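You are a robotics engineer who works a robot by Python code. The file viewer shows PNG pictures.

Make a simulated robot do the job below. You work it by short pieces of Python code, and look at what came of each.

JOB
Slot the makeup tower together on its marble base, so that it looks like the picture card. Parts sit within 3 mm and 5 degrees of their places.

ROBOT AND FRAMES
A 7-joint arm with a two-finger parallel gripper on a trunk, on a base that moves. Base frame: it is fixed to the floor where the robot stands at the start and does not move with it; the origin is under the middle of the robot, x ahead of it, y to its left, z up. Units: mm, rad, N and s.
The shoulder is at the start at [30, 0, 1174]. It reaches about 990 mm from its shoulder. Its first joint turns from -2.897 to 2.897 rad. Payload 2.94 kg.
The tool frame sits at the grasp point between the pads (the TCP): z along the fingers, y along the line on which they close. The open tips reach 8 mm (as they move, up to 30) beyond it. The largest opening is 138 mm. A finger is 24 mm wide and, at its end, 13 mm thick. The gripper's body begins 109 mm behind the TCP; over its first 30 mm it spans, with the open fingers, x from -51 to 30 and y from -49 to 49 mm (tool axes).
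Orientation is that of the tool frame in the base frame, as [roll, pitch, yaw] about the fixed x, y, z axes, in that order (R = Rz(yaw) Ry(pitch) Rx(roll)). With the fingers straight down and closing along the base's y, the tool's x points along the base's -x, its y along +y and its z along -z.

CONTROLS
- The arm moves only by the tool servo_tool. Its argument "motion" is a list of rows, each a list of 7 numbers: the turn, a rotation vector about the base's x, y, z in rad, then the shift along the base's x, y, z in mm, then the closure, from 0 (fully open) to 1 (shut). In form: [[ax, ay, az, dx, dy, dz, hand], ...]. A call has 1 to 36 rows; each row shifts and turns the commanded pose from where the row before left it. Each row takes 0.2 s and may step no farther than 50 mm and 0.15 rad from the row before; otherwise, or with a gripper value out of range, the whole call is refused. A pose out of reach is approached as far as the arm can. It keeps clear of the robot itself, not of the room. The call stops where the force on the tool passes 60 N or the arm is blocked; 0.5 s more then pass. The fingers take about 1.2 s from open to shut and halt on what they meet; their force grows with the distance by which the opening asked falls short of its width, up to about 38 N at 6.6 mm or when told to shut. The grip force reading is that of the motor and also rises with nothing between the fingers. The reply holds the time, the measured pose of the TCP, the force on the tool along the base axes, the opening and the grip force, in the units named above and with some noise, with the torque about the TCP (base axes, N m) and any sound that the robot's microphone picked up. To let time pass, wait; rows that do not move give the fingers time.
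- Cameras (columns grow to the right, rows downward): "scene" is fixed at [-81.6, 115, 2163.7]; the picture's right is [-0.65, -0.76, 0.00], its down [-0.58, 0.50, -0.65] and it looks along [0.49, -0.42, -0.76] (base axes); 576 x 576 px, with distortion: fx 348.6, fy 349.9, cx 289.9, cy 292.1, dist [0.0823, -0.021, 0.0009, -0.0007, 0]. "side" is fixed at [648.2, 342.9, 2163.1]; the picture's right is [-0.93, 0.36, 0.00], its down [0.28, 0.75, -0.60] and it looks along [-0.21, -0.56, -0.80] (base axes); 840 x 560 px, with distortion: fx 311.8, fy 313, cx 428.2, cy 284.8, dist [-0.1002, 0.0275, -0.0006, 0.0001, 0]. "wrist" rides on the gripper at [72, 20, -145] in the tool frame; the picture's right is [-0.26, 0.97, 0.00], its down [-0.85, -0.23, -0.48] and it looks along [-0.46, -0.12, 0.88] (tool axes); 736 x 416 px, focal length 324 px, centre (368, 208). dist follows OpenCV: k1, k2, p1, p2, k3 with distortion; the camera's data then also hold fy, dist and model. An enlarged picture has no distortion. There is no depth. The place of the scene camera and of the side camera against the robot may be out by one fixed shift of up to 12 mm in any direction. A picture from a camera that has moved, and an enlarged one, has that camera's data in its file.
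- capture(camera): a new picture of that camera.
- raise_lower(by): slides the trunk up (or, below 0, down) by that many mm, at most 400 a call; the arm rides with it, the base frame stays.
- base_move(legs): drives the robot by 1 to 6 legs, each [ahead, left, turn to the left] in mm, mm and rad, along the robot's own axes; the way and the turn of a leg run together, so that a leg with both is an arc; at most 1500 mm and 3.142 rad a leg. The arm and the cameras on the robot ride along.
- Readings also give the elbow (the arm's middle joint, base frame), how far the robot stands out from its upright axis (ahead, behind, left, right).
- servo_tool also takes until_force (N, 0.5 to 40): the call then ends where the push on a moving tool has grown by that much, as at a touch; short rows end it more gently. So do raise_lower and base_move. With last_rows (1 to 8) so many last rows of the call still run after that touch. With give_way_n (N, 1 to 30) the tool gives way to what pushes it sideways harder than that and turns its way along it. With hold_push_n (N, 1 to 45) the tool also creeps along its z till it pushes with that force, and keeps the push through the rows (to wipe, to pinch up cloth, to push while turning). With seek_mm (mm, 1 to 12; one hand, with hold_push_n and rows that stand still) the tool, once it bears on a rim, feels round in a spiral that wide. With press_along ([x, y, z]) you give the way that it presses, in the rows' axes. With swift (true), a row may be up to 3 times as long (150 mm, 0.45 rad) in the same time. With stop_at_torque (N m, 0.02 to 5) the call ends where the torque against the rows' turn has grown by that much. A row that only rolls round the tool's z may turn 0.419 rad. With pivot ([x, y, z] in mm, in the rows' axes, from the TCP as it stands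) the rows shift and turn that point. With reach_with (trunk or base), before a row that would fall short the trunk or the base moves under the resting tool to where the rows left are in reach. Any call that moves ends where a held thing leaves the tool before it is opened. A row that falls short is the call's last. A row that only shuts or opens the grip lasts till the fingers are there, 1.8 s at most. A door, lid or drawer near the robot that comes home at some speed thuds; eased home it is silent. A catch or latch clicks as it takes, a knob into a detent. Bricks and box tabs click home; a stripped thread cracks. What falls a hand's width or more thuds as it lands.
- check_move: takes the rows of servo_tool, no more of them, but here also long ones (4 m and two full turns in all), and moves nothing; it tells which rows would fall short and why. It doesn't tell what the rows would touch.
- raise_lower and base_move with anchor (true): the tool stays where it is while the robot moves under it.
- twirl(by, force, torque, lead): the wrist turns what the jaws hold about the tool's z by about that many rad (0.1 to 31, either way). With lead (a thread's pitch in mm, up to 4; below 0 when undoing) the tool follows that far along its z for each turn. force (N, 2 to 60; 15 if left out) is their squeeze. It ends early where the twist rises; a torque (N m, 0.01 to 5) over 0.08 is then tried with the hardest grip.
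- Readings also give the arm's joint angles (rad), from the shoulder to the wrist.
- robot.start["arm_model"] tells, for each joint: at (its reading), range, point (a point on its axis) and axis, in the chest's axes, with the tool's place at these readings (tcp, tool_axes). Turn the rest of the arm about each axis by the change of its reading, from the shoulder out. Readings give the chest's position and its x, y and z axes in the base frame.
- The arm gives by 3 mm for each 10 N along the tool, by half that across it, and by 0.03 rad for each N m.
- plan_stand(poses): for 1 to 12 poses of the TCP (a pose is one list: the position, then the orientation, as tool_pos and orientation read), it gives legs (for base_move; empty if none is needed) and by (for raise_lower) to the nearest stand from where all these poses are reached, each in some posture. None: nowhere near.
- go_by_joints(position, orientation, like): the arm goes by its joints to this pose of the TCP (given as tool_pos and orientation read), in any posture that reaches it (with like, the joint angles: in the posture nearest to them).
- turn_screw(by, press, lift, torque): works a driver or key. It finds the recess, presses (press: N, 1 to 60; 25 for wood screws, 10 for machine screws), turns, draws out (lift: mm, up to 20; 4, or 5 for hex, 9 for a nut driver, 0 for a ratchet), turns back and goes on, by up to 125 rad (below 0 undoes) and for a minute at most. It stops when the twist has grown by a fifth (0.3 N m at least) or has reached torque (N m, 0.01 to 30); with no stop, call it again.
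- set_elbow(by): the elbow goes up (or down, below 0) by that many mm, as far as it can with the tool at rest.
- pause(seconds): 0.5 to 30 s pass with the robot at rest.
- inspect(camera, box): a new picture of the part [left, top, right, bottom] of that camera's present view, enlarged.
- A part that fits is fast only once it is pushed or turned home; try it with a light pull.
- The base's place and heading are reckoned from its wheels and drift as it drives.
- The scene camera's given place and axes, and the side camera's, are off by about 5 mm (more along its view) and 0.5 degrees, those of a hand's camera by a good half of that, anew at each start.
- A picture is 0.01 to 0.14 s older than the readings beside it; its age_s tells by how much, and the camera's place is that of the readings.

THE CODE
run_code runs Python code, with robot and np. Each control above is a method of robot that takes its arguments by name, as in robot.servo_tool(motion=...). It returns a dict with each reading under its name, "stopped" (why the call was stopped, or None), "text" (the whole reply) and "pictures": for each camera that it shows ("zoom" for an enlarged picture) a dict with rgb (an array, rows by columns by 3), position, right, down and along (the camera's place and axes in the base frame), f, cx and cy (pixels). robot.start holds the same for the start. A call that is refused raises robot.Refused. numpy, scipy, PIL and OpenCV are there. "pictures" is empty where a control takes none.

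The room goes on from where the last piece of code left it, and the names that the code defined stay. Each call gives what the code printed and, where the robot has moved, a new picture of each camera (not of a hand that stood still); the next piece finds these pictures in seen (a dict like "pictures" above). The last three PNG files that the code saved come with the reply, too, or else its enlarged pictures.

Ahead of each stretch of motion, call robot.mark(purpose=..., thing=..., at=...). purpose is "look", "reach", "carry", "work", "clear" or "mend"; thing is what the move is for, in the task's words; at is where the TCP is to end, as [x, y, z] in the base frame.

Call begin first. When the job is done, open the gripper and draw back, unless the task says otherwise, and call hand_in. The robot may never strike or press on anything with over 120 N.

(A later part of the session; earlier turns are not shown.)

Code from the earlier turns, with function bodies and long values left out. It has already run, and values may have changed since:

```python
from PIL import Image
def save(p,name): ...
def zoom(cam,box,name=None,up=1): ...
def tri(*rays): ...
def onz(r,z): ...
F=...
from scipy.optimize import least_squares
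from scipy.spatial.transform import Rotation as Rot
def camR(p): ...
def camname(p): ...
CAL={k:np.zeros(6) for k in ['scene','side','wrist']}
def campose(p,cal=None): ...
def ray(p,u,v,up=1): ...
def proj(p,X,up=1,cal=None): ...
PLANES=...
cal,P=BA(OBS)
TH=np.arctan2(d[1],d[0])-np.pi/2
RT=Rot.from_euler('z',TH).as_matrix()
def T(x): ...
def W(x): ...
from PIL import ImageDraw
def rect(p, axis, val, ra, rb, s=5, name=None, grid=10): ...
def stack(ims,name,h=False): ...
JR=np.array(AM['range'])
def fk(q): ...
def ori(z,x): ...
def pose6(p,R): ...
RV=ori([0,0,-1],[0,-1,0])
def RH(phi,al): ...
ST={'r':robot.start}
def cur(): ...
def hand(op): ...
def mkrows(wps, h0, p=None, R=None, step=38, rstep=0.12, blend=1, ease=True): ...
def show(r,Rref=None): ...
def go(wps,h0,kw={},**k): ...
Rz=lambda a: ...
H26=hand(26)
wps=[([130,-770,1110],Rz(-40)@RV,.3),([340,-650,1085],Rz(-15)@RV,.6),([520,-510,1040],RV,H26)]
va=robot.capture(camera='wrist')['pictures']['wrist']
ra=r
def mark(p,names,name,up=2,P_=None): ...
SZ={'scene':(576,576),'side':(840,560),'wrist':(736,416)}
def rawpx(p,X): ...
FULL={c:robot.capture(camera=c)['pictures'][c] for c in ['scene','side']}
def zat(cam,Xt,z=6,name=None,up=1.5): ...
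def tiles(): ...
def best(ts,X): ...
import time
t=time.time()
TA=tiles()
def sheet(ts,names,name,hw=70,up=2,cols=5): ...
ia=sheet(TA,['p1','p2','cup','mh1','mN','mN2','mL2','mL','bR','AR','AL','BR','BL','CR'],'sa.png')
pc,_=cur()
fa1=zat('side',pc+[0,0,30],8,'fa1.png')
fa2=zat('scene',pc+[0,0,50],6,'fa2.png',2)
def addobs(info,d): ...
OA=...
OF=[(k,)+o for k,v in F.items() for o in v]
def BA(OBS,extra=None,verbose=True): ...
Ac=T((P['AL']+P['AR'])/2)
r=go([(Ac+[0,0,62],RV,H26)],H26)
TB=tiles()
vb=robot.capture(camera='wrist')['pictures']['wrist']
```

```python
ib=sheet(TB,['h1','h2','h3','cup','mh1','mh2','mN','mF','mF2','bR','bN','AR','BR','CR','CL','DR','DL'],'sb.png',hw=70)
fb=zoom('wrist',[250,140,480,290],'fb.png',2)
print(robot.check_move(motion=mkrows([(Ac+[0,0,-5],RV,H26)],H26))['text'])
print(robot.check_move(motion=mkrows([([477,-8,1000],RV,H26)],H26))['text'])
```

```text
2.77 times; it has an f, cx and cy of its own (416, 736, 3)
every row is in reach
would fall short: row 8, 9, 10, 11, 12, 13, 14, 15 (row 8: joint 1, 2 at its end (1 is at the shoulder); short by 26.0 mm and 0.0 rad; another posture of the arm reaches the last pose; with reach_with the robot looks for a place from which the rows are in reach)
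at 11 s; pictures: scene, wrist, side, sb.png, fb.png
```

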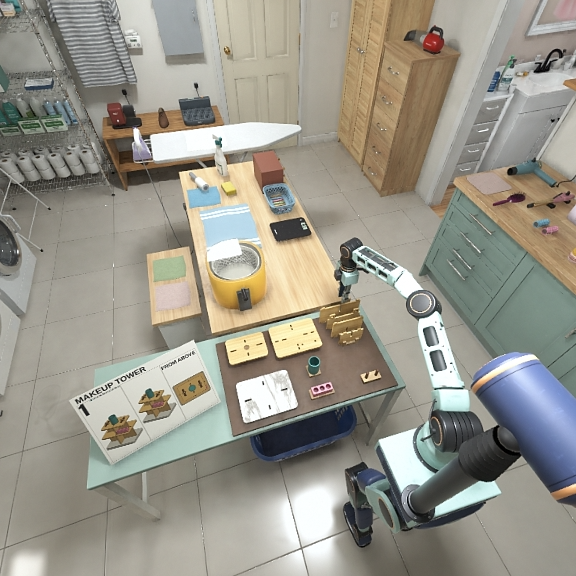

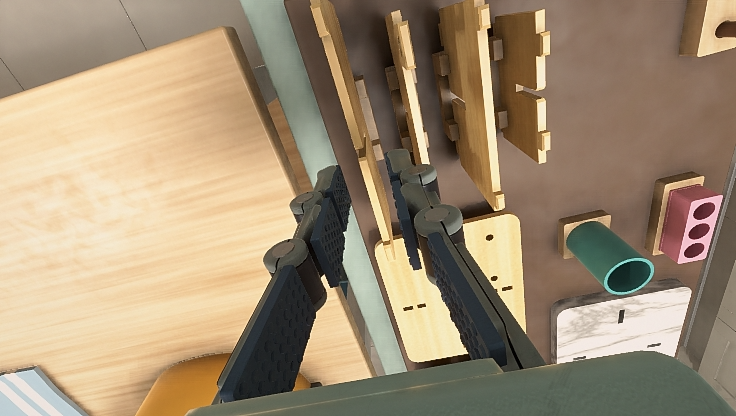

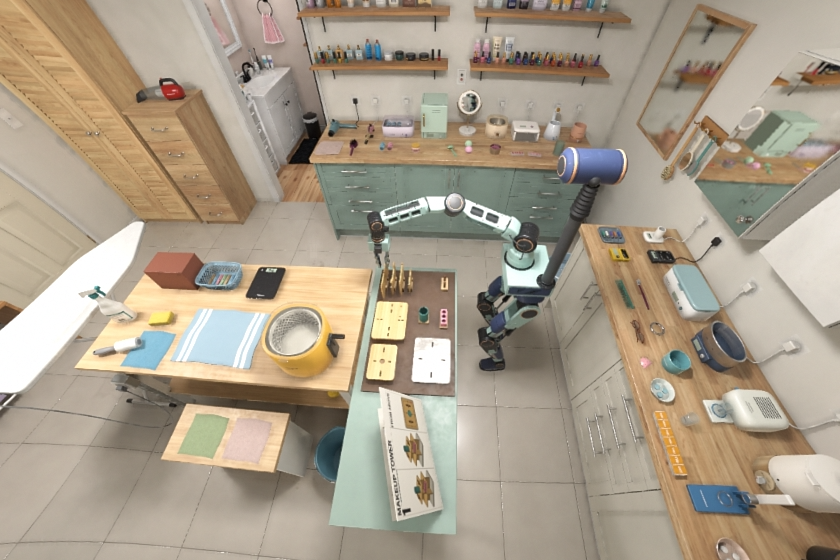

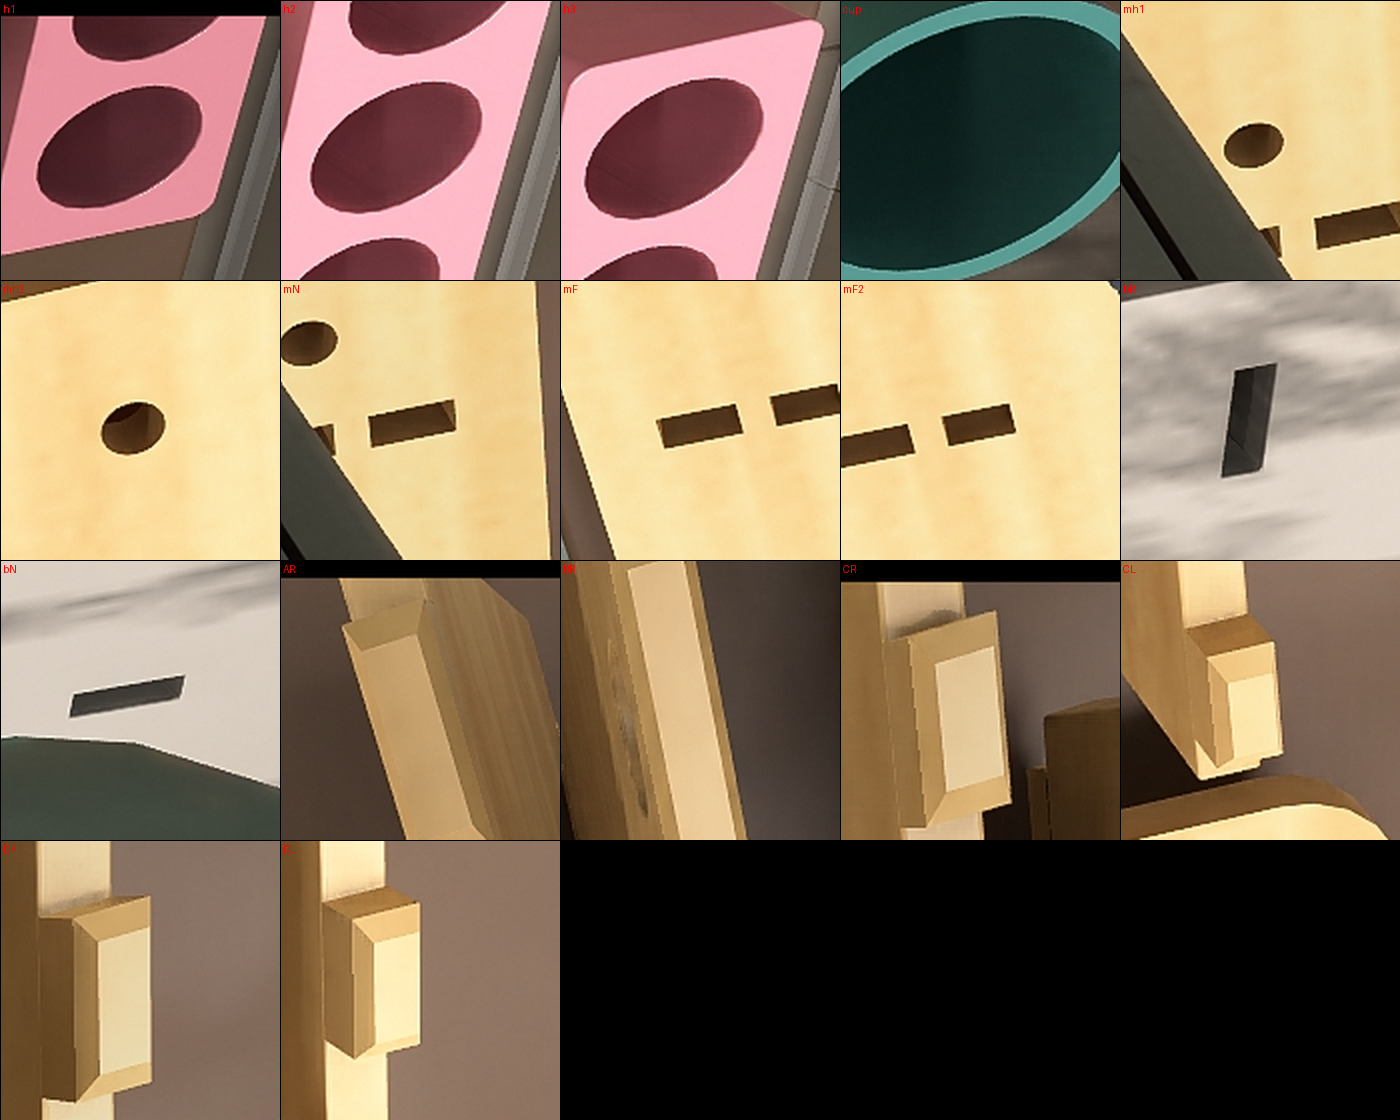

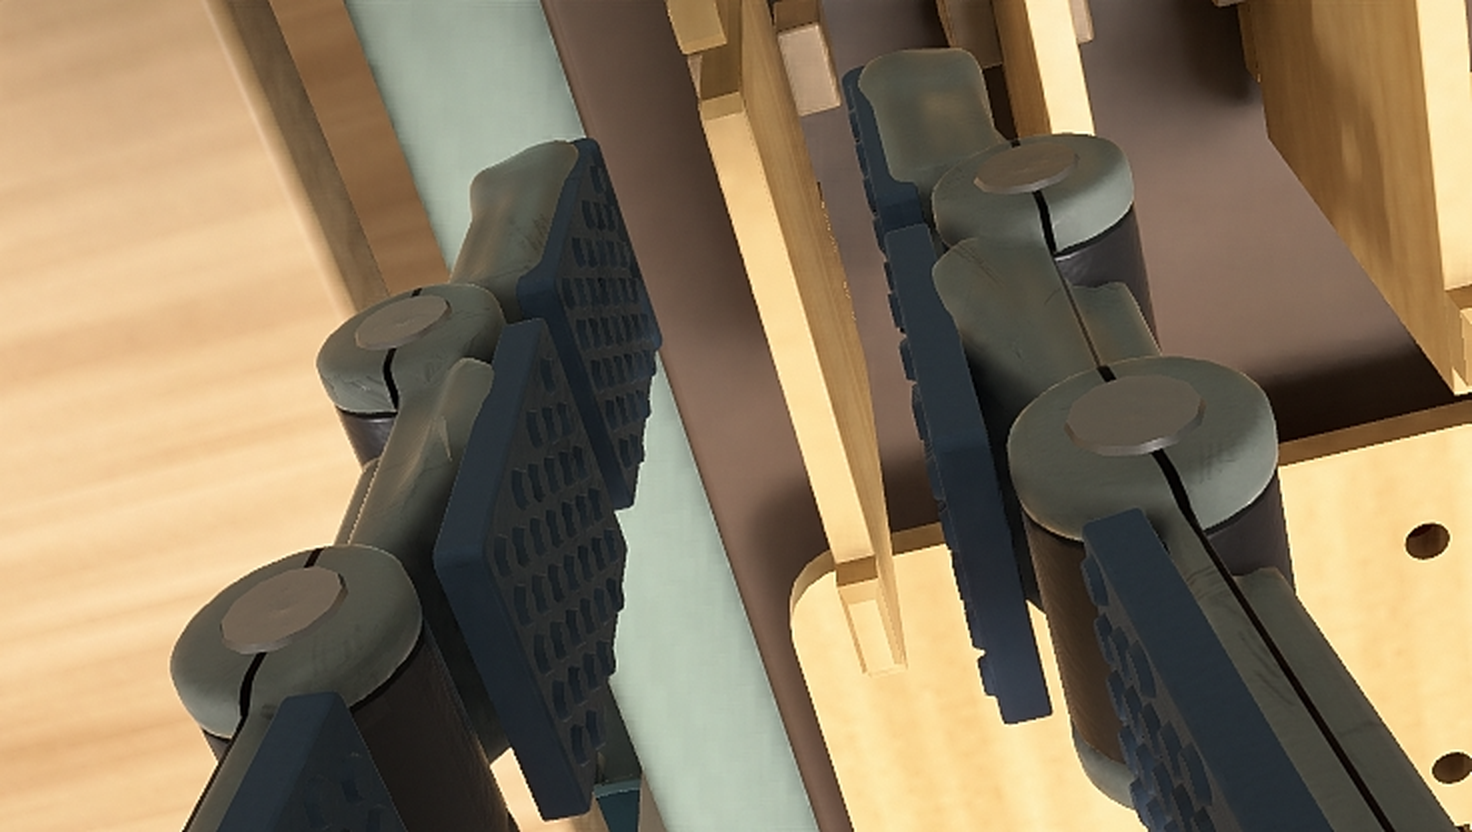

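```python
OB=addobs(ib,{'h1':(119.5,146.5),'h2':(396,147),'h3':(674,148),'mh1':(1253.5,145.5),'mh2':(133,428),'mN':(412.5,423.5),'mF':(700,426.5),'mF2':(979.5,424.5),'bR':(1249,420.5),'bN':(127,696),'AR':(417,736),'CR':(970,719),'CL':(1252,717),'DR':(124,1002),'DL':(397,988)})+[('AL',fb,872,634,2)]
# nominal wrist camera in the tool frame
def camtool(p,r):
    Rt=Rot.from_euler('xyz',r['orientation']).as_matrix();return Rt.T@(np.array(p['position'])-r['tool_pos']),Rt.T@camR(p)
cts=[camtool(robot.start['pictures']['wrist'],robot.start),camtool(va,ra),camtool(vb,r)]
print([c[0] for c in cts]);OC=np.mean([c[0] for c in cts],0);RC=Rot.from_matrix([c[1] for c in cts]).mean().as_matrix()
def tray(p,u,v,up,cal=None):
    c=(cal or CAL)['wrist'];d=RC@Rot.from_rotvec(c[3:]).apply([((u+.5)/up-p['cx'])/p['f'],((v+.5)/up-p['cy'])/p['f'],1]);return OC+RC@c[:3],d/np.linalg.norm(d)
def onax(r,ax,val): o,d=r;return o+d*(val-o[ax])/d[ax]
KN=[((402,322),(1027,165.5)),((282,608),(1135,412))]
def fing(cal):
    out=[]
    for a,b in KN:
        A=onax(tray(fb,*a,2,cal),0,14.5);B=onax(tray(fb,*b,2,cal),0,14.5);out+=[(A[1]+B[1])/2/.3,(A[2]-B[2])/.3]
    return out
for a,b in KN:print(onax(tray(fb,*a,2),0,14.5),onax(tray(fb,*b,2),0,14.5))
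BA(OF+OA+OB,fing)
for a,b in KN:print(onax(tray(fb,*a,2),0,14.5),onax(tray(fb,*b,2),0,14.5))
print('left pad corners on y=-13',[onax(tray(fb,u,v,2),1,-13) for u,v in [(594,142),(661,343),(553,283),(633,505),(543,322),(482,556),(590,815)]])
for k in ['AL','AR','BL','BR','CL','CR','DL','DR','bL','bR','bN','bF','mL','mR','p1']:print(k,T(P[k]))
Rt=Rot.from_euler('xyz',ra['orientation']).as_matrix()
for a,b in [((573,386),(537,521)),((578,456),(513,594)),((709,392),(617,654)),((705,461),(589,722))]:
    x,e=tri(ray(fa1,*a,1.5),ray(fa2,*b,2));print(Rt.T@(x-ra['tool_pos']),round(e,2))
```

```text
[array([  71.5,   19. , -145. ]), array([  71.2,   20.6, -145.5]), array([  71.3,   20.3, -143.6])]
[ 14.5 -25.3 -11.9] [ 14.5  27.2 -11.6]
[ 14.5 -26.1 -51.8] [ 14.5  28.3 -51.7]
cost 26.7 255 worst [('BL', 'scene', np.float64(1.19)), ('AR', 'side', np.float64(1.05)), ('CL', 'scene', np.float64(0.77)), ('CR', 'side', np.float64(0.66))]
scene [-7.44, -4.54, -3.05] [-0.7, 0.02, -0.11]
side [-0.02, 5.58, -6.92] [0.19, -0.33, -0.2]
wrist [-1.43, -0.47, -0.04] [-0.02, 0.26, -0.06]
sd wrist [0.29, 1.95, 1.95] [0.08, 0.08, 0.07] sd pt [1.58, 1.79, 2.13]
[ 14.5 -26.5 -10.5] [ 14.5  26.5 -10.1]
[ 14.5 -27.5 -50.6] [ 14.5  27.5 -50.5]
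left pad corners on y=-13 [array([ 12.9, -13. ,  25.9]), array([-10.9, -13. ,  26.2]), array([ 15. , -13. , -11.3]), array([ -7.5, -13. , -11. ]), array([ 15.2, -13. , -18.9]), array([ 16.4, -13. , -53. ]), array([ -5.4, -13. , -52.6])]
AL [ 746.  -342.8  918.5]
AR [ 746.9 -511.2  918.5]
BL [ 701.3 -369.8  914.5]
BR [ 701.6 -485.   916.2]
CL [ 656.4 -366.1  918.5]
CR [ 656.9 -488.   918.5]
DL [ 611.4 -393.5  893.6]
DR [ 611.7 -461.4  893.4]
bL [474.8  70.8 812.6]
bR [475.3 -79.  812.6]
bN [423.1  -4.4 812.6]
bF [527.   -3.9 812.6]
mL [ 690.1 -108.9  833. ]
mR [ 691.1 -276.7  833. ]
p1 [ 426.7 -421.6  854.8]
[-10.5 -27.8 -50.4] 0.71
[-11.1 -26.8 -11.2] 0.06
[-11.4  27.5 -51.5] 0.08
[-10.9  26.1 -11.2] 0.21
at 11 s; pictures: none, as the robot has not moved
```

```python
def setTH():
    global TH,RT
    d=(P['bL']-P['bR'])+(P['mL']-P['mR'])+(P['tL']-P['tR']);TH=np.arctan2(d[1],d[0])-np.pi/2;RT=Rot.from_euler('z',TH).as_matrix();print(np.degrees(TH))
setTH()
Ac=T((P['AL']+P['AR'])/2);Bc=T((P['bL']+P['bR']+P['bN']+P['bF'])/4);print(Ac,Bc)
gA=np.array([Ac[0],Ac[1],905.])
robot.mark(purpose='reach',thing='long lower panel',at=list(W(gA)))
r=go([(gA+[0,0,45],RV,H26),(gA,RV,H26)],H26,step=22)
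e=gA-cur()[0];e[2]=0;print(e)
if np.linalg.norm(e)<3:
    r=show(robot.servo_tool(motion=[[0,0,0]+list(W(e))+[H26],[0,0,0,0,0,0,1],[0,0,0,0,0,0,1]]),RV)
```

```text
-23.412551994476214
[ 744.3 -430.7  918.5] [475.   -6.5 812.6]
t=12.5 stop=None p=[ 745.5 -429.7  903.5] F=[-0.8  0.8 -0.9] M=[0.026, -0.01, -0.03] open=25.2 ff=0.0 q=[-2.859, -1.333, -2.171, 0.813, -0.972, 1.332, -1.201] elbow=[ 413.6 -527.9 1239.9] dR(deg)=[0.0, 0.03, -0.2]
   joints allow a turn about the tool's z of : [4.189, -1.745]
[-1.2 -1.1  0. ]
t=13.6 stop=None p=[ 744.5 -431.5  902.7] F=[ 0.6  0.1 -0.2] M=[-0.009, -0.004, -0.01] open=5.9 ff=37.4 q=[-2.845, -1.328, -2.169, 0.836, -0.972, 1.321, -1.194] elbow=[ 412.7 -532.1 1242.6] dR(deg)=[0.17, -0.15, -0.32]
   mean force : [-0.1, 0.1, 0.06]
   joints allow a turn about the tool's z of : [4.189, -1.745]
at 14 s; pictures: scene, wrist, side
```

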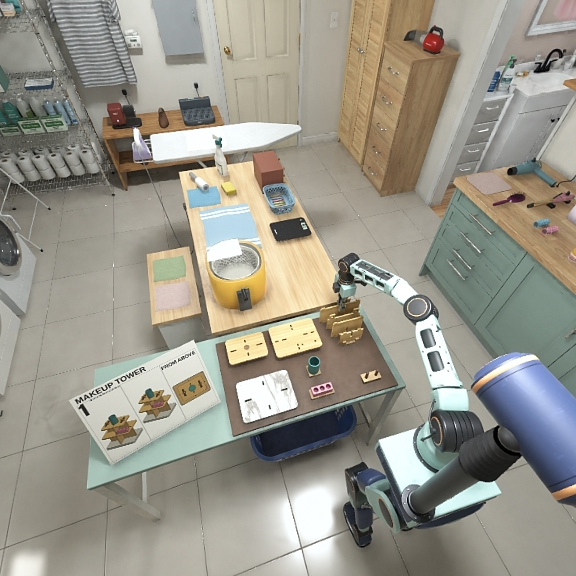

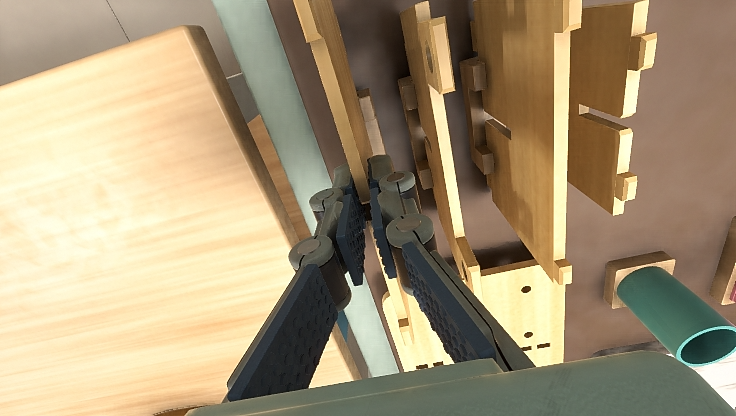

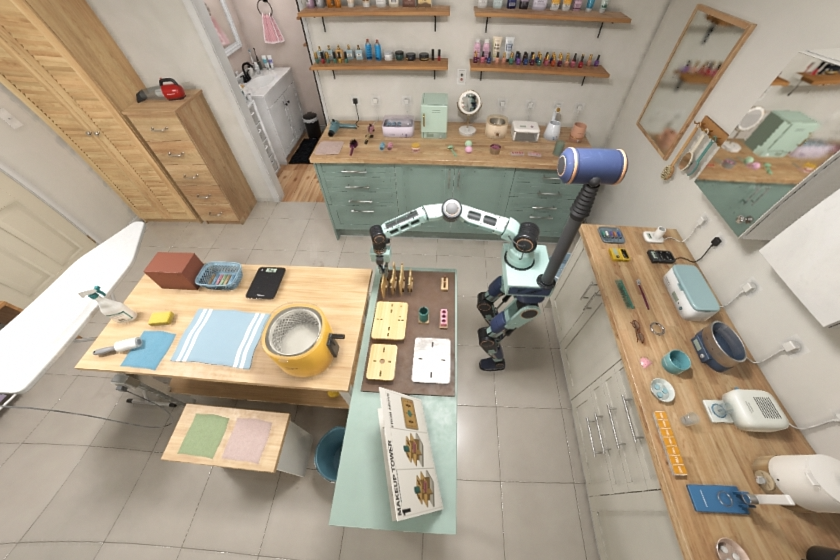

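```python
gA_p,gA_R=cur()
def chest():
    r=ST['r'];return T(r['chest position']),RT.T@np.array(r['chest axes']).T
def fkT(q):
    c,Rc=chest();p,R,pts,ax=fk(q);return c+Rc@p,Rc@R,pts@Rc.T+c
def ik(p,R,like,w=1):
    def f(q):
        a,b,_=fkT(q);return np.concatenate([a-p,300*Rot.from_matrix(b@R.T).as_rotvec(),w*(q-like)])
    s=least_squares(f,np.clip(like,JR[:,0]+.02,JR[:,1]-.02),bounds=(JR[:,0],JR[:,1]));return s.x,np.linalg.norm(s.fun[:6])
qn=np.array(r['joint angles']);print(fkT(qn)[0],cur()[0])
tg=np.array([475,-7,980.]);q2,e=ik(tg,RV,np.array([-.8,.9,0,1.3,0,1,-1.]));print(q2.round(2).tolist(),e)
for via in [[744,-431,1060],[650,-420,1150],[560,-420,1150],[480,-400,1150],[420,-400,1150],[480,-400,1230],[420,-350,1200]]:
    via=np.array(via,float);q1,e=ik(via,RV,qn);ps=np.array([fkT(q1+(q2-q1)*f)[0] for f in np.linspace(0,1,21)])
    d=(tg-via);f=np.clip((ps-via)@d/(d@d),0,1);dev=np.linalg.norm(ps-via-f[:,None]*d,axis=1)
    print(via,q1.round(2).tolist(),round(e,1),'dev',dev.max().round(),'zmin',ps[:,2].min().round(),ps[10])
```

```text
[ 743.1 -432.1  903.5] [ 744.5 -431.5  902.7]
[-0.87, 0.81, -0.05, 1.29, 0.04, 1.04, -0.77] 0.0012085520432856493
[ 744. -431. 1060.] [-2.86, -1.31, -1.64, 0.64, -1.36, 1.74, -1.22] 0.4 dev 638.0 zmin 980.0 [ 483.7 -257.2 1647.7]
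[ 650. -420. 1150.] [-2.65, -0.87, -1.97, 1.14, -0.78, 1.57, -1.09] 0.0 dev 413.0 zmin 980.0 [ 504.3 -193.5 1488.3]
[ 560. -420. 1150.] [-2.36, -0.71, -1.79, 1.56, -0.7, 1.44, -0.97] 0.0 dev 301.0 zmin 980.0 [ 505.3 -191.5 1379.2]
[ 480. -400. 1150.] [-2.14, -0.74, -1.47, 1.84, -0.74, 1.44, -0.76] 0.0 dev 237.0 zmin 980.0 [ 478.4 -196.  1319.6]
[ 420. -400. 1150.] [-2.63, 0.03, -2.49, 2.02, 0.02, 1.15, -1.45] 0.0 dev 154.0 zmin 980.0 [ 494.4 -191.5 1214. ]
[ 480. -400. 1230.] [-2.14, -0.7, -1.37, 1.66, -0.69, 1.63, -0.8] 0.0 dev 218.0 zmin 980.0 [ 456.6 -172.5 1342. ]
[ 420. -350. 1200.] [-2.71, 0.05, -2.44, 1.88, 0.03, 1.29, -1.33] 0.0 dev 137.0 zmin 980.0 [ 473.8 -155.9 1230.1]
at 14 s; pictures: none, as the robot has not moved
```

```python
CMD={'p':np.array([744.4,-431.1,902.8]),'R':RV.copy(),'h':1.0}
def go(wps,kw={},check=False,**k):
    rows=mkrows(wps,CMD['h'],p=CMD['p'],R=CMD['R'],**k)
    if check:
        t=robot.check_move(motion=rows)['text']
        if 'every row' not in t: raise Exception(t)
    r=robot.servo_tool(motion=rows,**kw);show(r,wps[-1][1])
    CMD.update(p=np.array(wps[-1][0],float),R=wps[-1][1],h=wps[-1][2])
    print('   meas-cmd',cur()[0]-CMD['p'])
    if r['stopped']: CMD['p'],CMD['R']=cur()
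    return r
def show(r,Rref=None):
    ST['r']=r;p,R=cur()
    s=f"t={r['time']} stop={r['stopped']} p={p} F={T(r['ft_force'])} M={np.round(T(r['ft_torque']),2).tolist()} open={r['opening']} ff={r['finger_force']} q={r['joint angles']}"
    if Rref is not None:s+=f" dR(deg)={np.degrees(Rot.from_matrix(R@Rref.T).as_rotvec()).round(2).tolist()}"
    print(s)
    for k in r:
        if k not in robot.start and not k.startswith('joints allow'): print('  ',k,':',r[k])
    return r
zA=gA_p[2]+0.0
robot.mark(purpose='carry',thing='long lower panel',at=list(W([Bc[0],Bc[1],zA])))
p=CMD['p']
r=go([(p+[0,0,30],RV,1,15),(p+[0,0,125],RV,1),(p+[-40,0,165],RV,1),([440,-400,1130],RV,1)],check=True)
if not r['stopped']:
    ps=pose6(tg,RV)
    r=show(robot.go_by_joints(position=[float(a) for a in ps[:3]],orientation=[float(a) for a in ps[3:]],like=[float(a) for a in q2]),RV)
    CMD.update(p=tg.copy(),R=RV)
```

```text
t=15.7 stop=stopped in row 9: the held thing left the tool; the commanded pose is now the measured one p=[ 636.8 -424.7 1087.9] F=[-0.4  0.7  0.7] M=[0.02, -0.08, -0.01] open=0.0 ff=29.4 q=[-2.569, -0.88, -1.99, 1.346, -0.801, 1.398, -1.028] dR(deg)=[-0.06, -0.66, -0.26]
   heard : thud
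   stopped in row 9 : the held thing left the tool; the commanded pose is now the measured one
   meas-cmd [196.8 -24.7 -42.1]
at 16 s; pictures: scene, wrist, side
```

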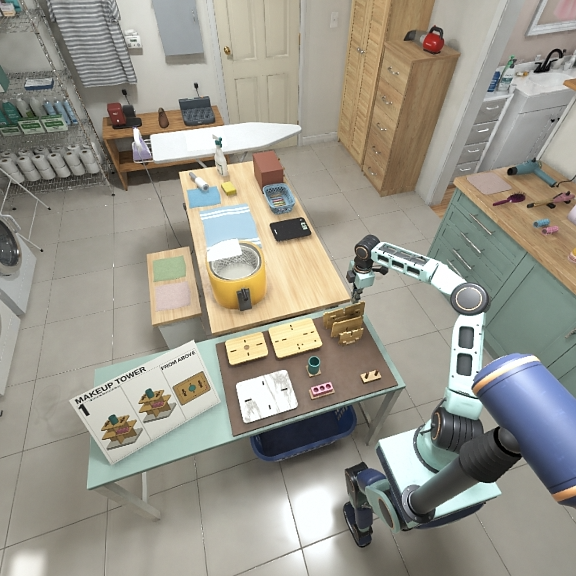

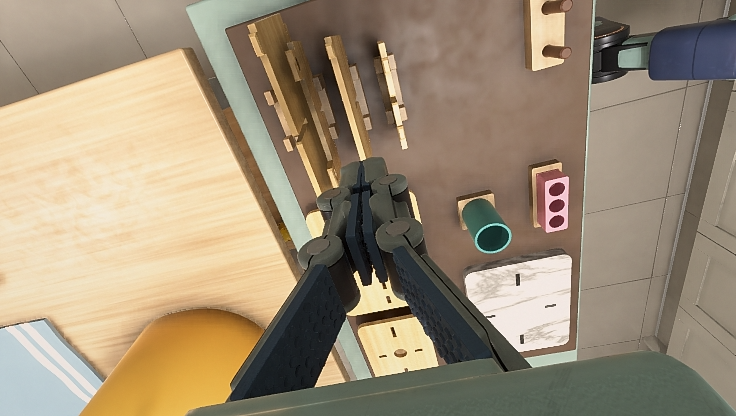

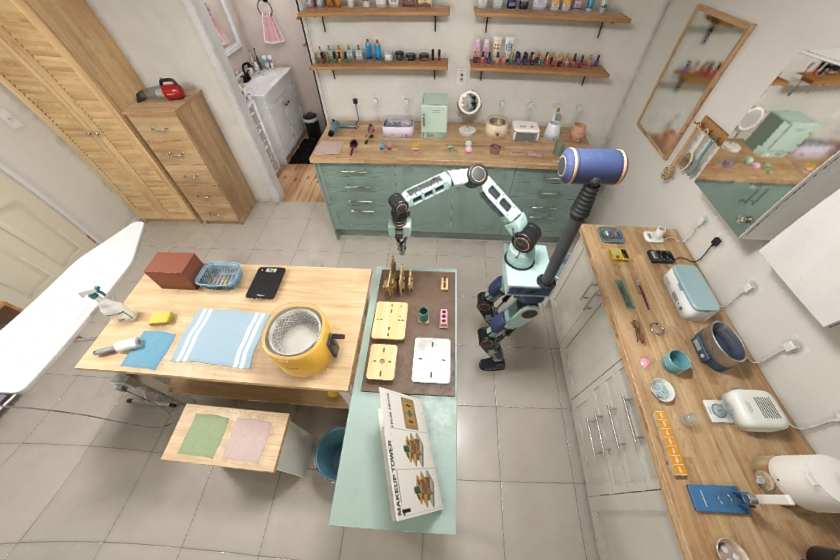

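```python
m1=zat('scene',[700,-430,870],9,'m1.png',2)
m2=zat('side',[700,-430,870],10,'m2.png',1.5)
m3=zoom('wrist',[200,0,460,210],'m3.png',2)
```

```text
1.98 times; it has an f, cx and cy of its own (416, 736, 3)
at 16 s; pictures: m1.png, m2.png, m3.png
```

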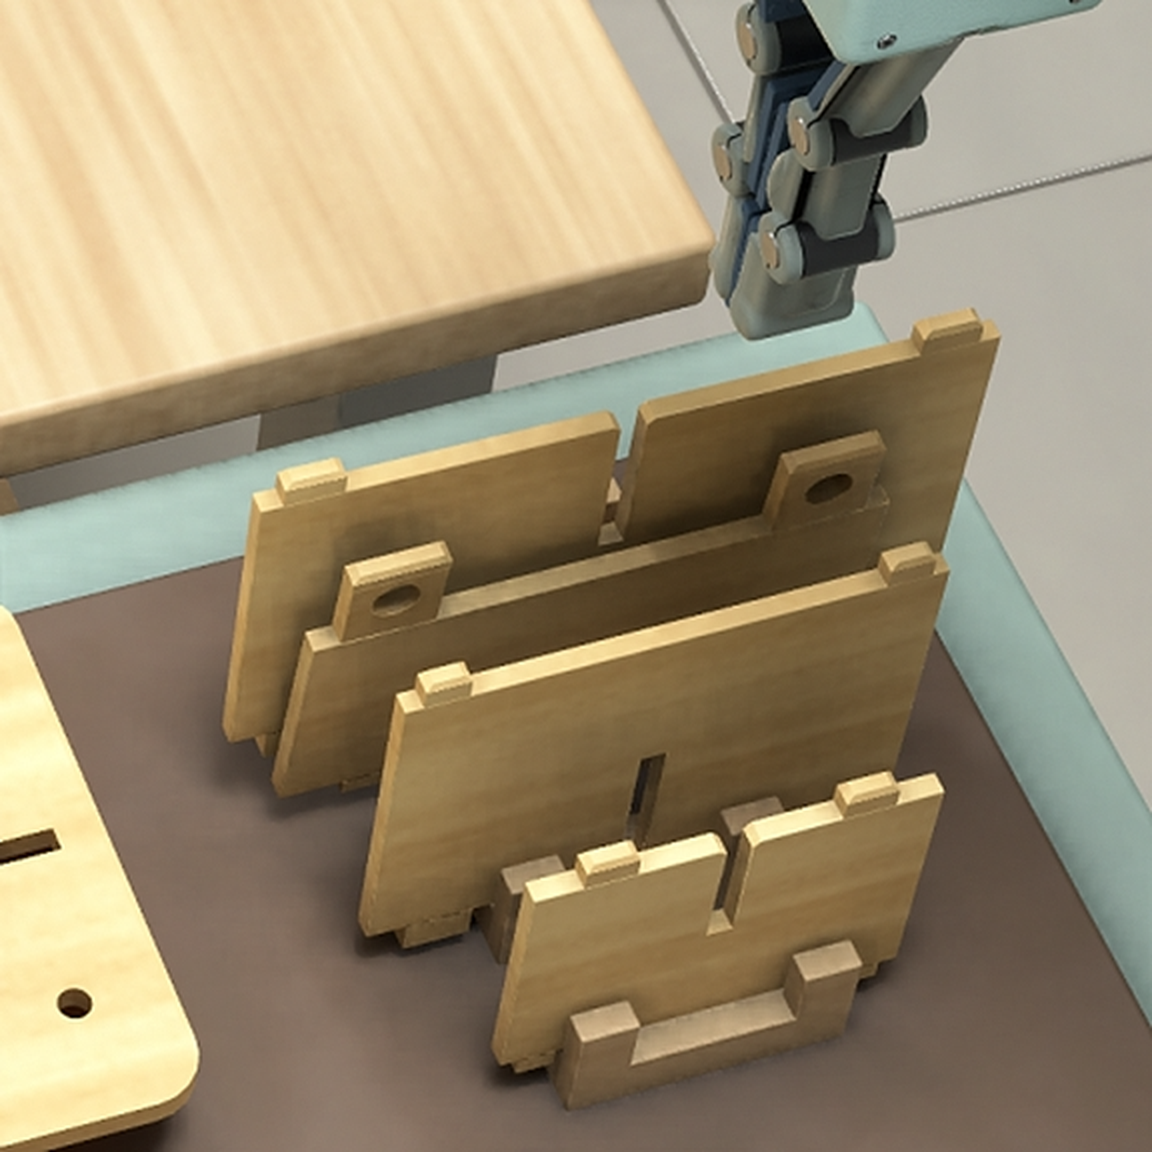

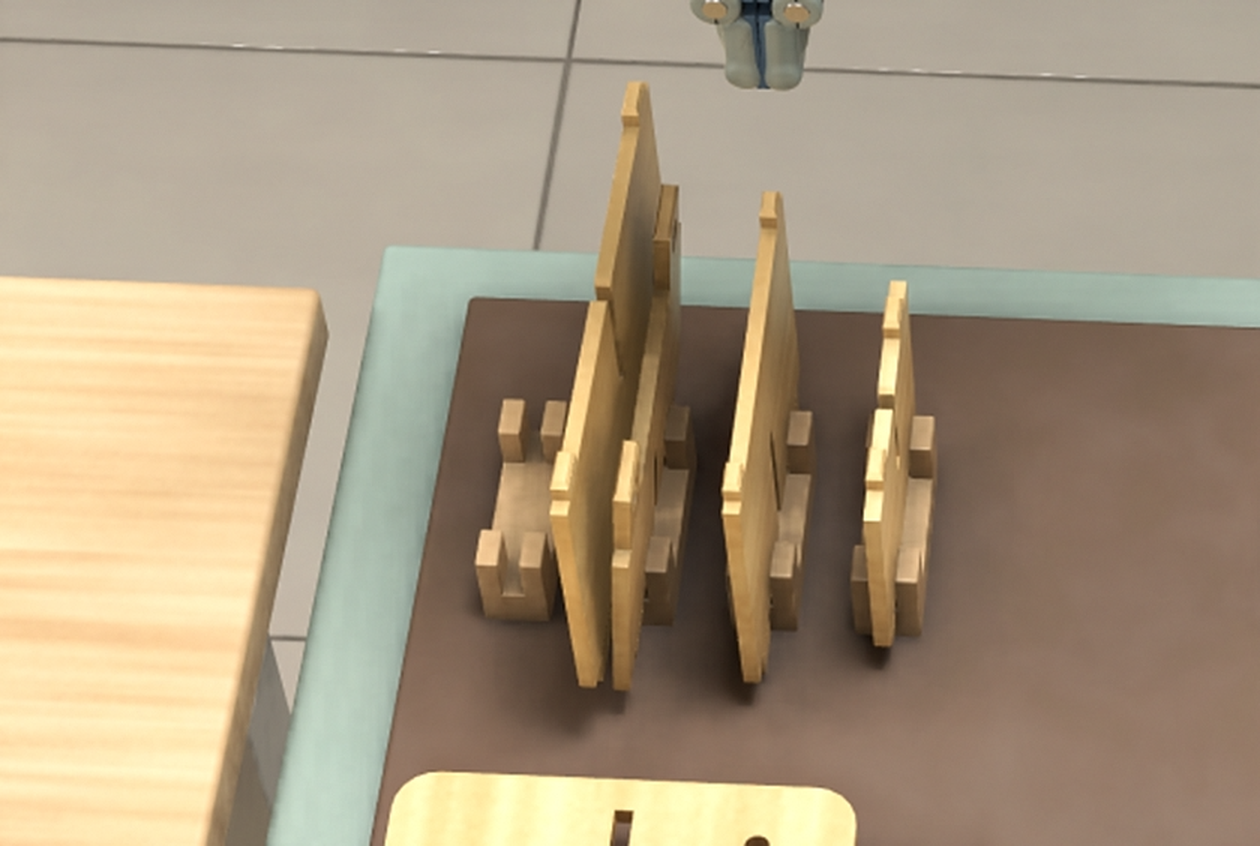

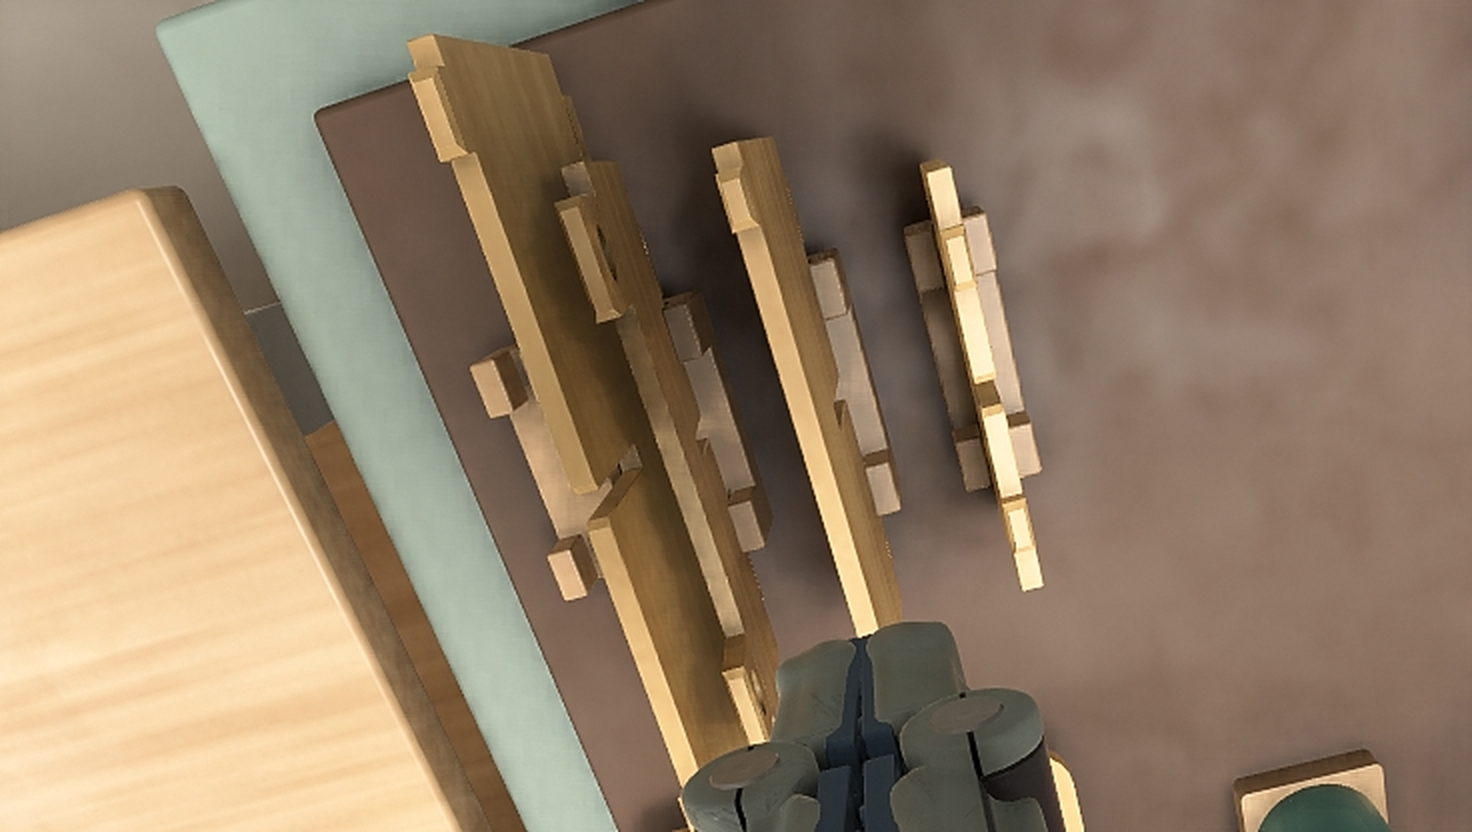

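```python
aL,e1=tri(ray(m1,310,472,2),ray(m2,563,468,1.5));aR,e2=tri(ray(m1,947,321,2),ray(m2,634,98,1.5),ray(m3,432,117,2))
print(T(aL),e1,T(aR),e2,np.linalg.norm(aL-aR))
print('bottom left near corner',T(tri(ray(m1,229,742,2),ray(m2,598,686,1.5))[0]),'top left near corner',T(tri(ray(m1,260,511,2),ray(m2,568,516,1.5))[0]))
print('B bottom left near',T(tri(ray(m1,279,797,2),ray(m2,629,690,1.5))[0]),'B top left near',T(tri(ray(m1,313,649,2),ray(m2,629,567,1.5))[0]))
print('BL',T(tri(ray(m1,397,557,2),ray(m2,627,470,1.5))[0]),'BR',T(tri(ray(m1,831,445,2),ray(m2,666,212,1.5),ray(m3,583,264,2))[0]),T(P['BL']),T(P['BR']))
m4=zoom('wrist',[290,145,440,290],'m4.png',2)
TC=tiles()
ic=sheet(TC,['h1','h2','h3','bR','bN','p1','p2','tR','tC','tF'],'sc.png',hw=70)
```

```text
[ 707.9 -354.5  937.9] 0.4687952506959117 [ 705.7 -522.5  936.9] 1.6474717369936256 167.99569270160026
bottom left near corner [ 705.3 -341.   830.8] top left near corner [ 705.6 -341.1  929.7]
B bottom left near [ 697.7 -353.5  811. ] B top left near [ 690.8 -353.1  886.2]
BL [ 691.2 -372.3  916.1] BR [ 692.1 -488.5  915.4] [ 699.5 -373.2  914.5] [ 699.2 -488.5  916.2]
2.87 times; it has an f, cx and cy of its own (416, 736, 3)
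at 16 s; pictures: m4.png, sc.png
```

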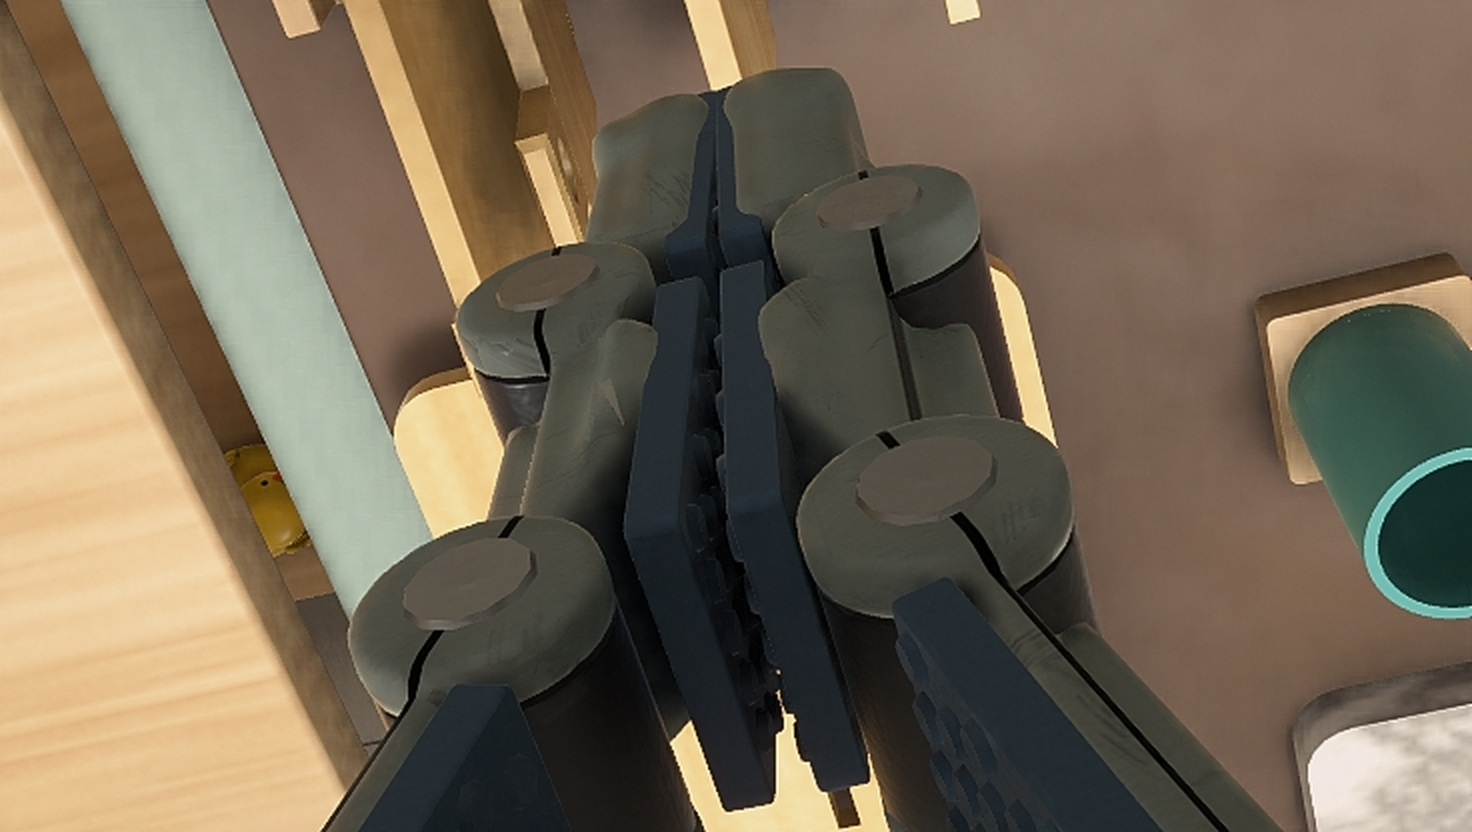

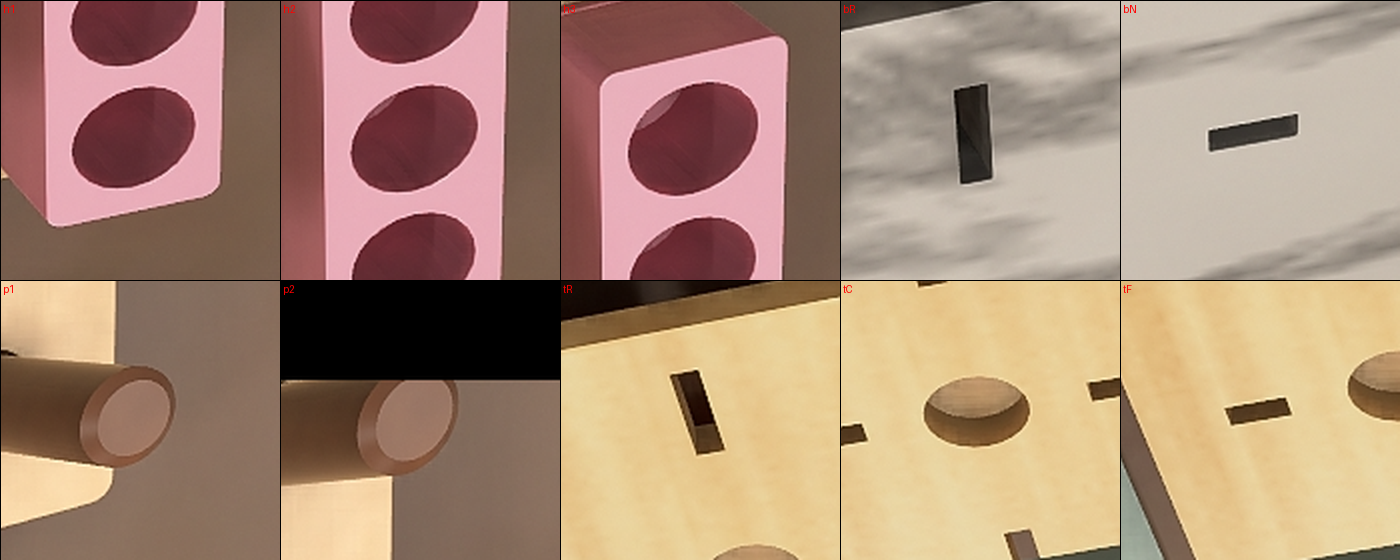

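```python
OCc=addobs(ic,{'h1':(133.5,137),'h2':(414,138),'h3':(693,138.5),'bR':(973.5,134),'bN':(1253,132.5),'p1':(133.5,418),'tR':(697,412.5),'tC':(976.5,411.5),'tF':(1258.5,411)})
A2=T((aL+aR)/2);RA=Rz(-0.7)@RV
g=np.array([A2[0]-0.2,A2[1]-16,920.5]);H22=hand(23)
robot.mark(purpose='mend',thing='long lower panel',at=list(W(g)))
r=go([(g+[0,0,70],RA,H22),(g,RA,H22,22)],check=True)
n1=zat('side',g,10,'n1.png');n2=zat('scene',g,9,'n2.png',1.6)
```

```text
t=18.0 stop=None p=[ 708.2 -453.3  920.5] F=[-0.2  0.1 -0.4] M=[0.01, 0.03, -0.01] open=22.9 ff=0.1 q=[-2.71, -1.215, -2.164, 1.091, -0.953, 1.265, -1.122] dR(deg)=[0.06, 0.09, -0.08]
   meas-cmd [1.6 1.2 0. ]
at 18 s; pictures: scene, wrist, side, n1.png, n2.png
```

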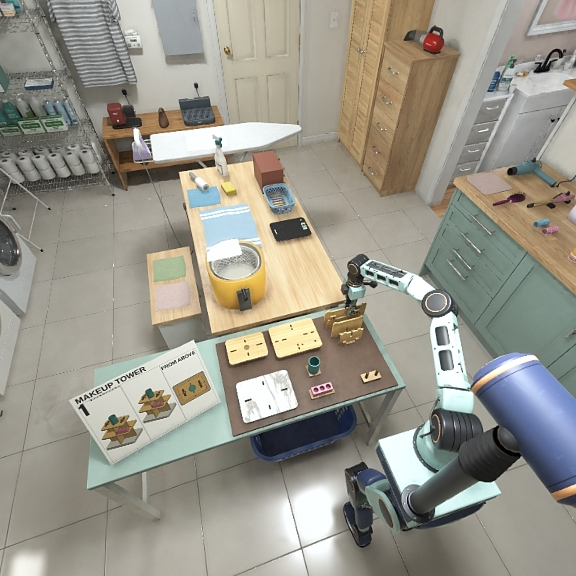

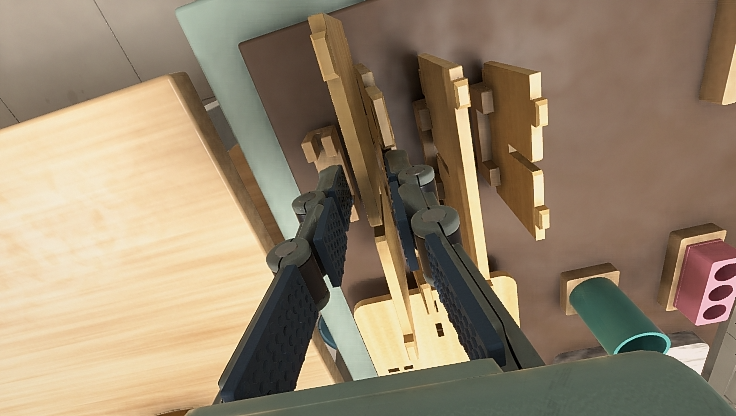

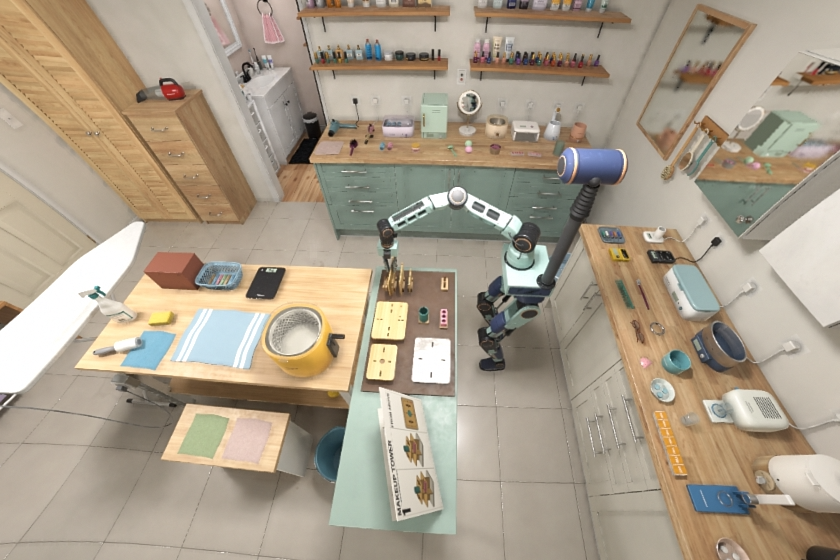

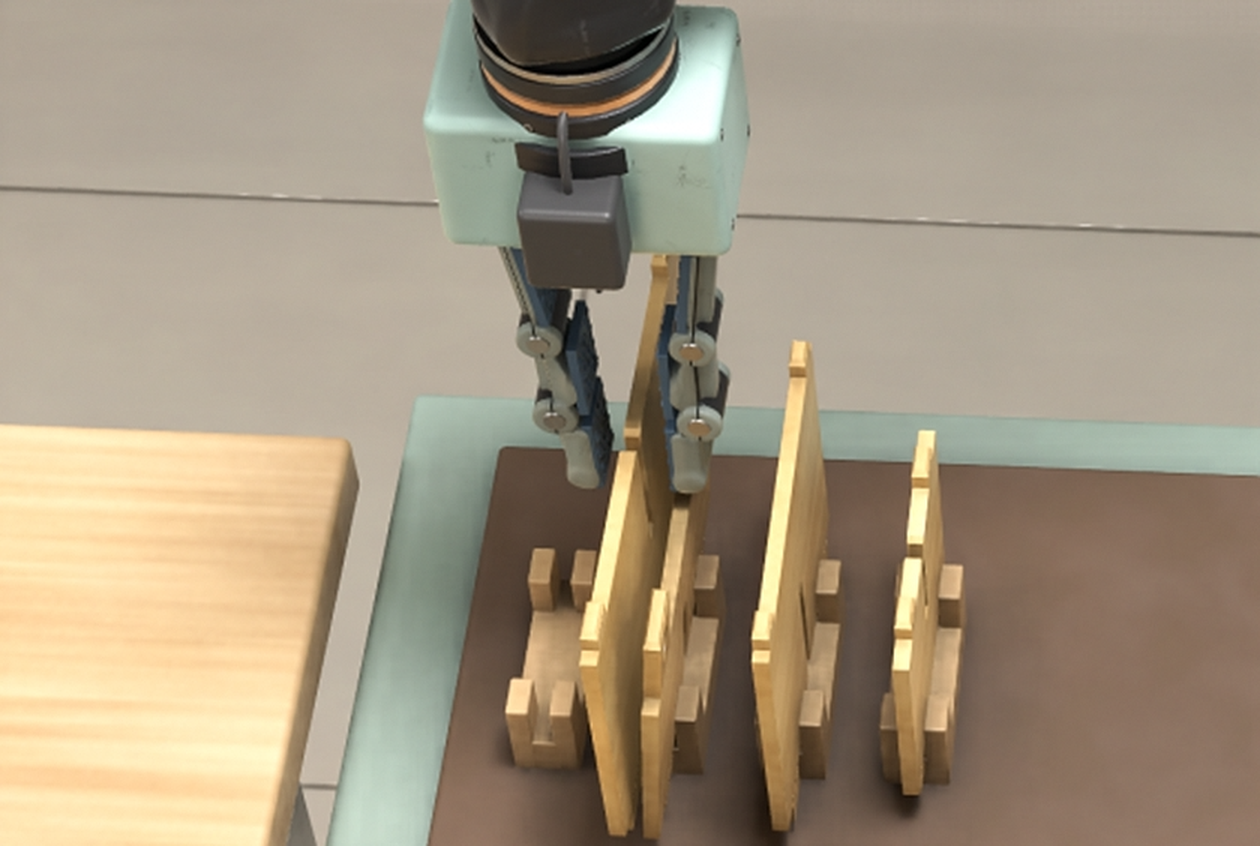

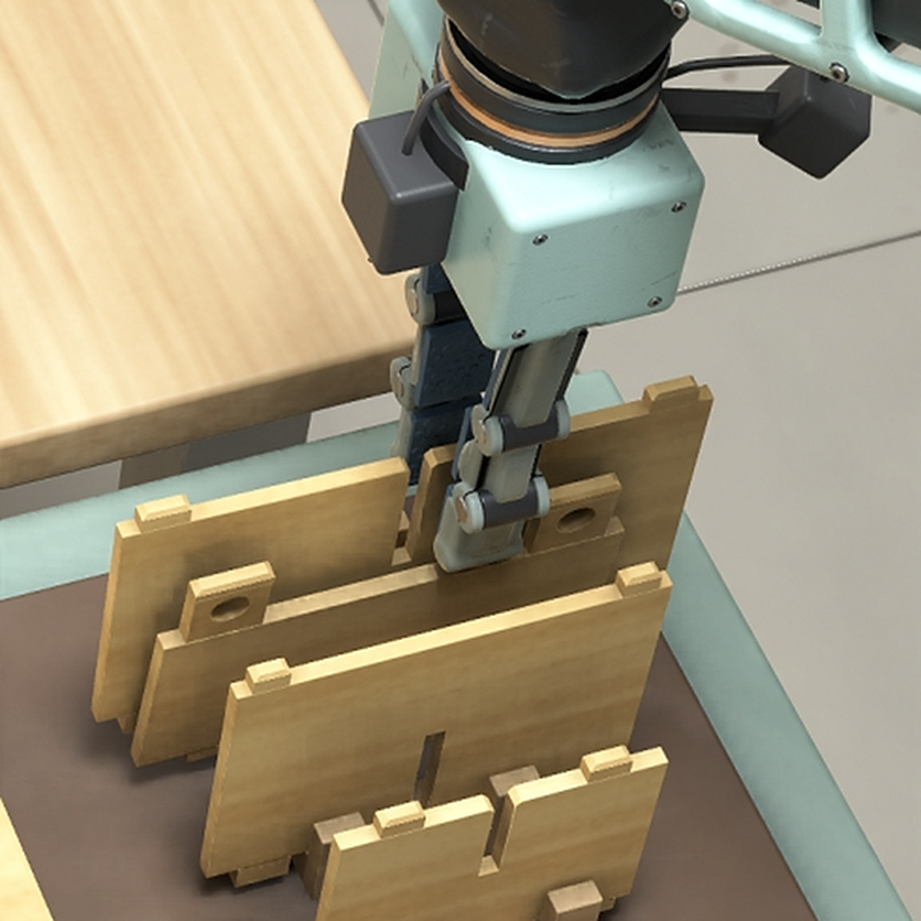

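```python
def grip(h,n=1,d=(0,0,0)):
    rows=[[0,0,0]+[float(a) for a in W(d)]+[h]]+[[0,0,0,0,0,0,h]]*n
    r=robot.servo_tool(motion=rows);CMD['h']=h;CMD['p']=CMD['p']+d;return show(r,CMD['R'])
r=grip(1.0,2)
gA_p,gA_R=cur()
k1=zoom('wrist',[280,0,460,210])
p=CMD['p']
r=go([(p+[1,0,45],RA,1,12)])
k2=zoom('wrist',[280,0,460,210])
stack([mark(k1,[],None,1.5),mark(k2,[],None,1.5)],'k.png')
```

```text
t=19.2 stop=None p=[ 708.1 -453.5  920.6] F=[ 0.1 -0.5  0.8] M=[0.02, 0.02, 0.0] open=5.9 ff=37.0 q=[-2.71, -1.215, -2.162, 1.089, -0.953, 1.265, -1.124] dR(deg)=[-0.05, 0.26, 0.04]
   mean force : [-0.14, 0.17, -0.13]
1.98 times; it has an f, cx and cy of its own (416, 736, 3)
t=20.7 stop=None p=[ 709.  -454.8  963.6] F=[-0.3 -0.1 -0.8] M=[-0.06, 0.05, -0.03] open=5.9 ff=37.2 q=[-2.705, -1.162, -2.128, 1.068, -0.93, 1.335, -1.138] dR(deg)=[0.0, 0.03, -0.08]
   meas-cmd [ 1.4 -0.3 -1.9]
1.98 times; it has an f, cx and cy of its own (416, 736, 3)
at 21 s; pictures: scene, wrist, side, k.png
```

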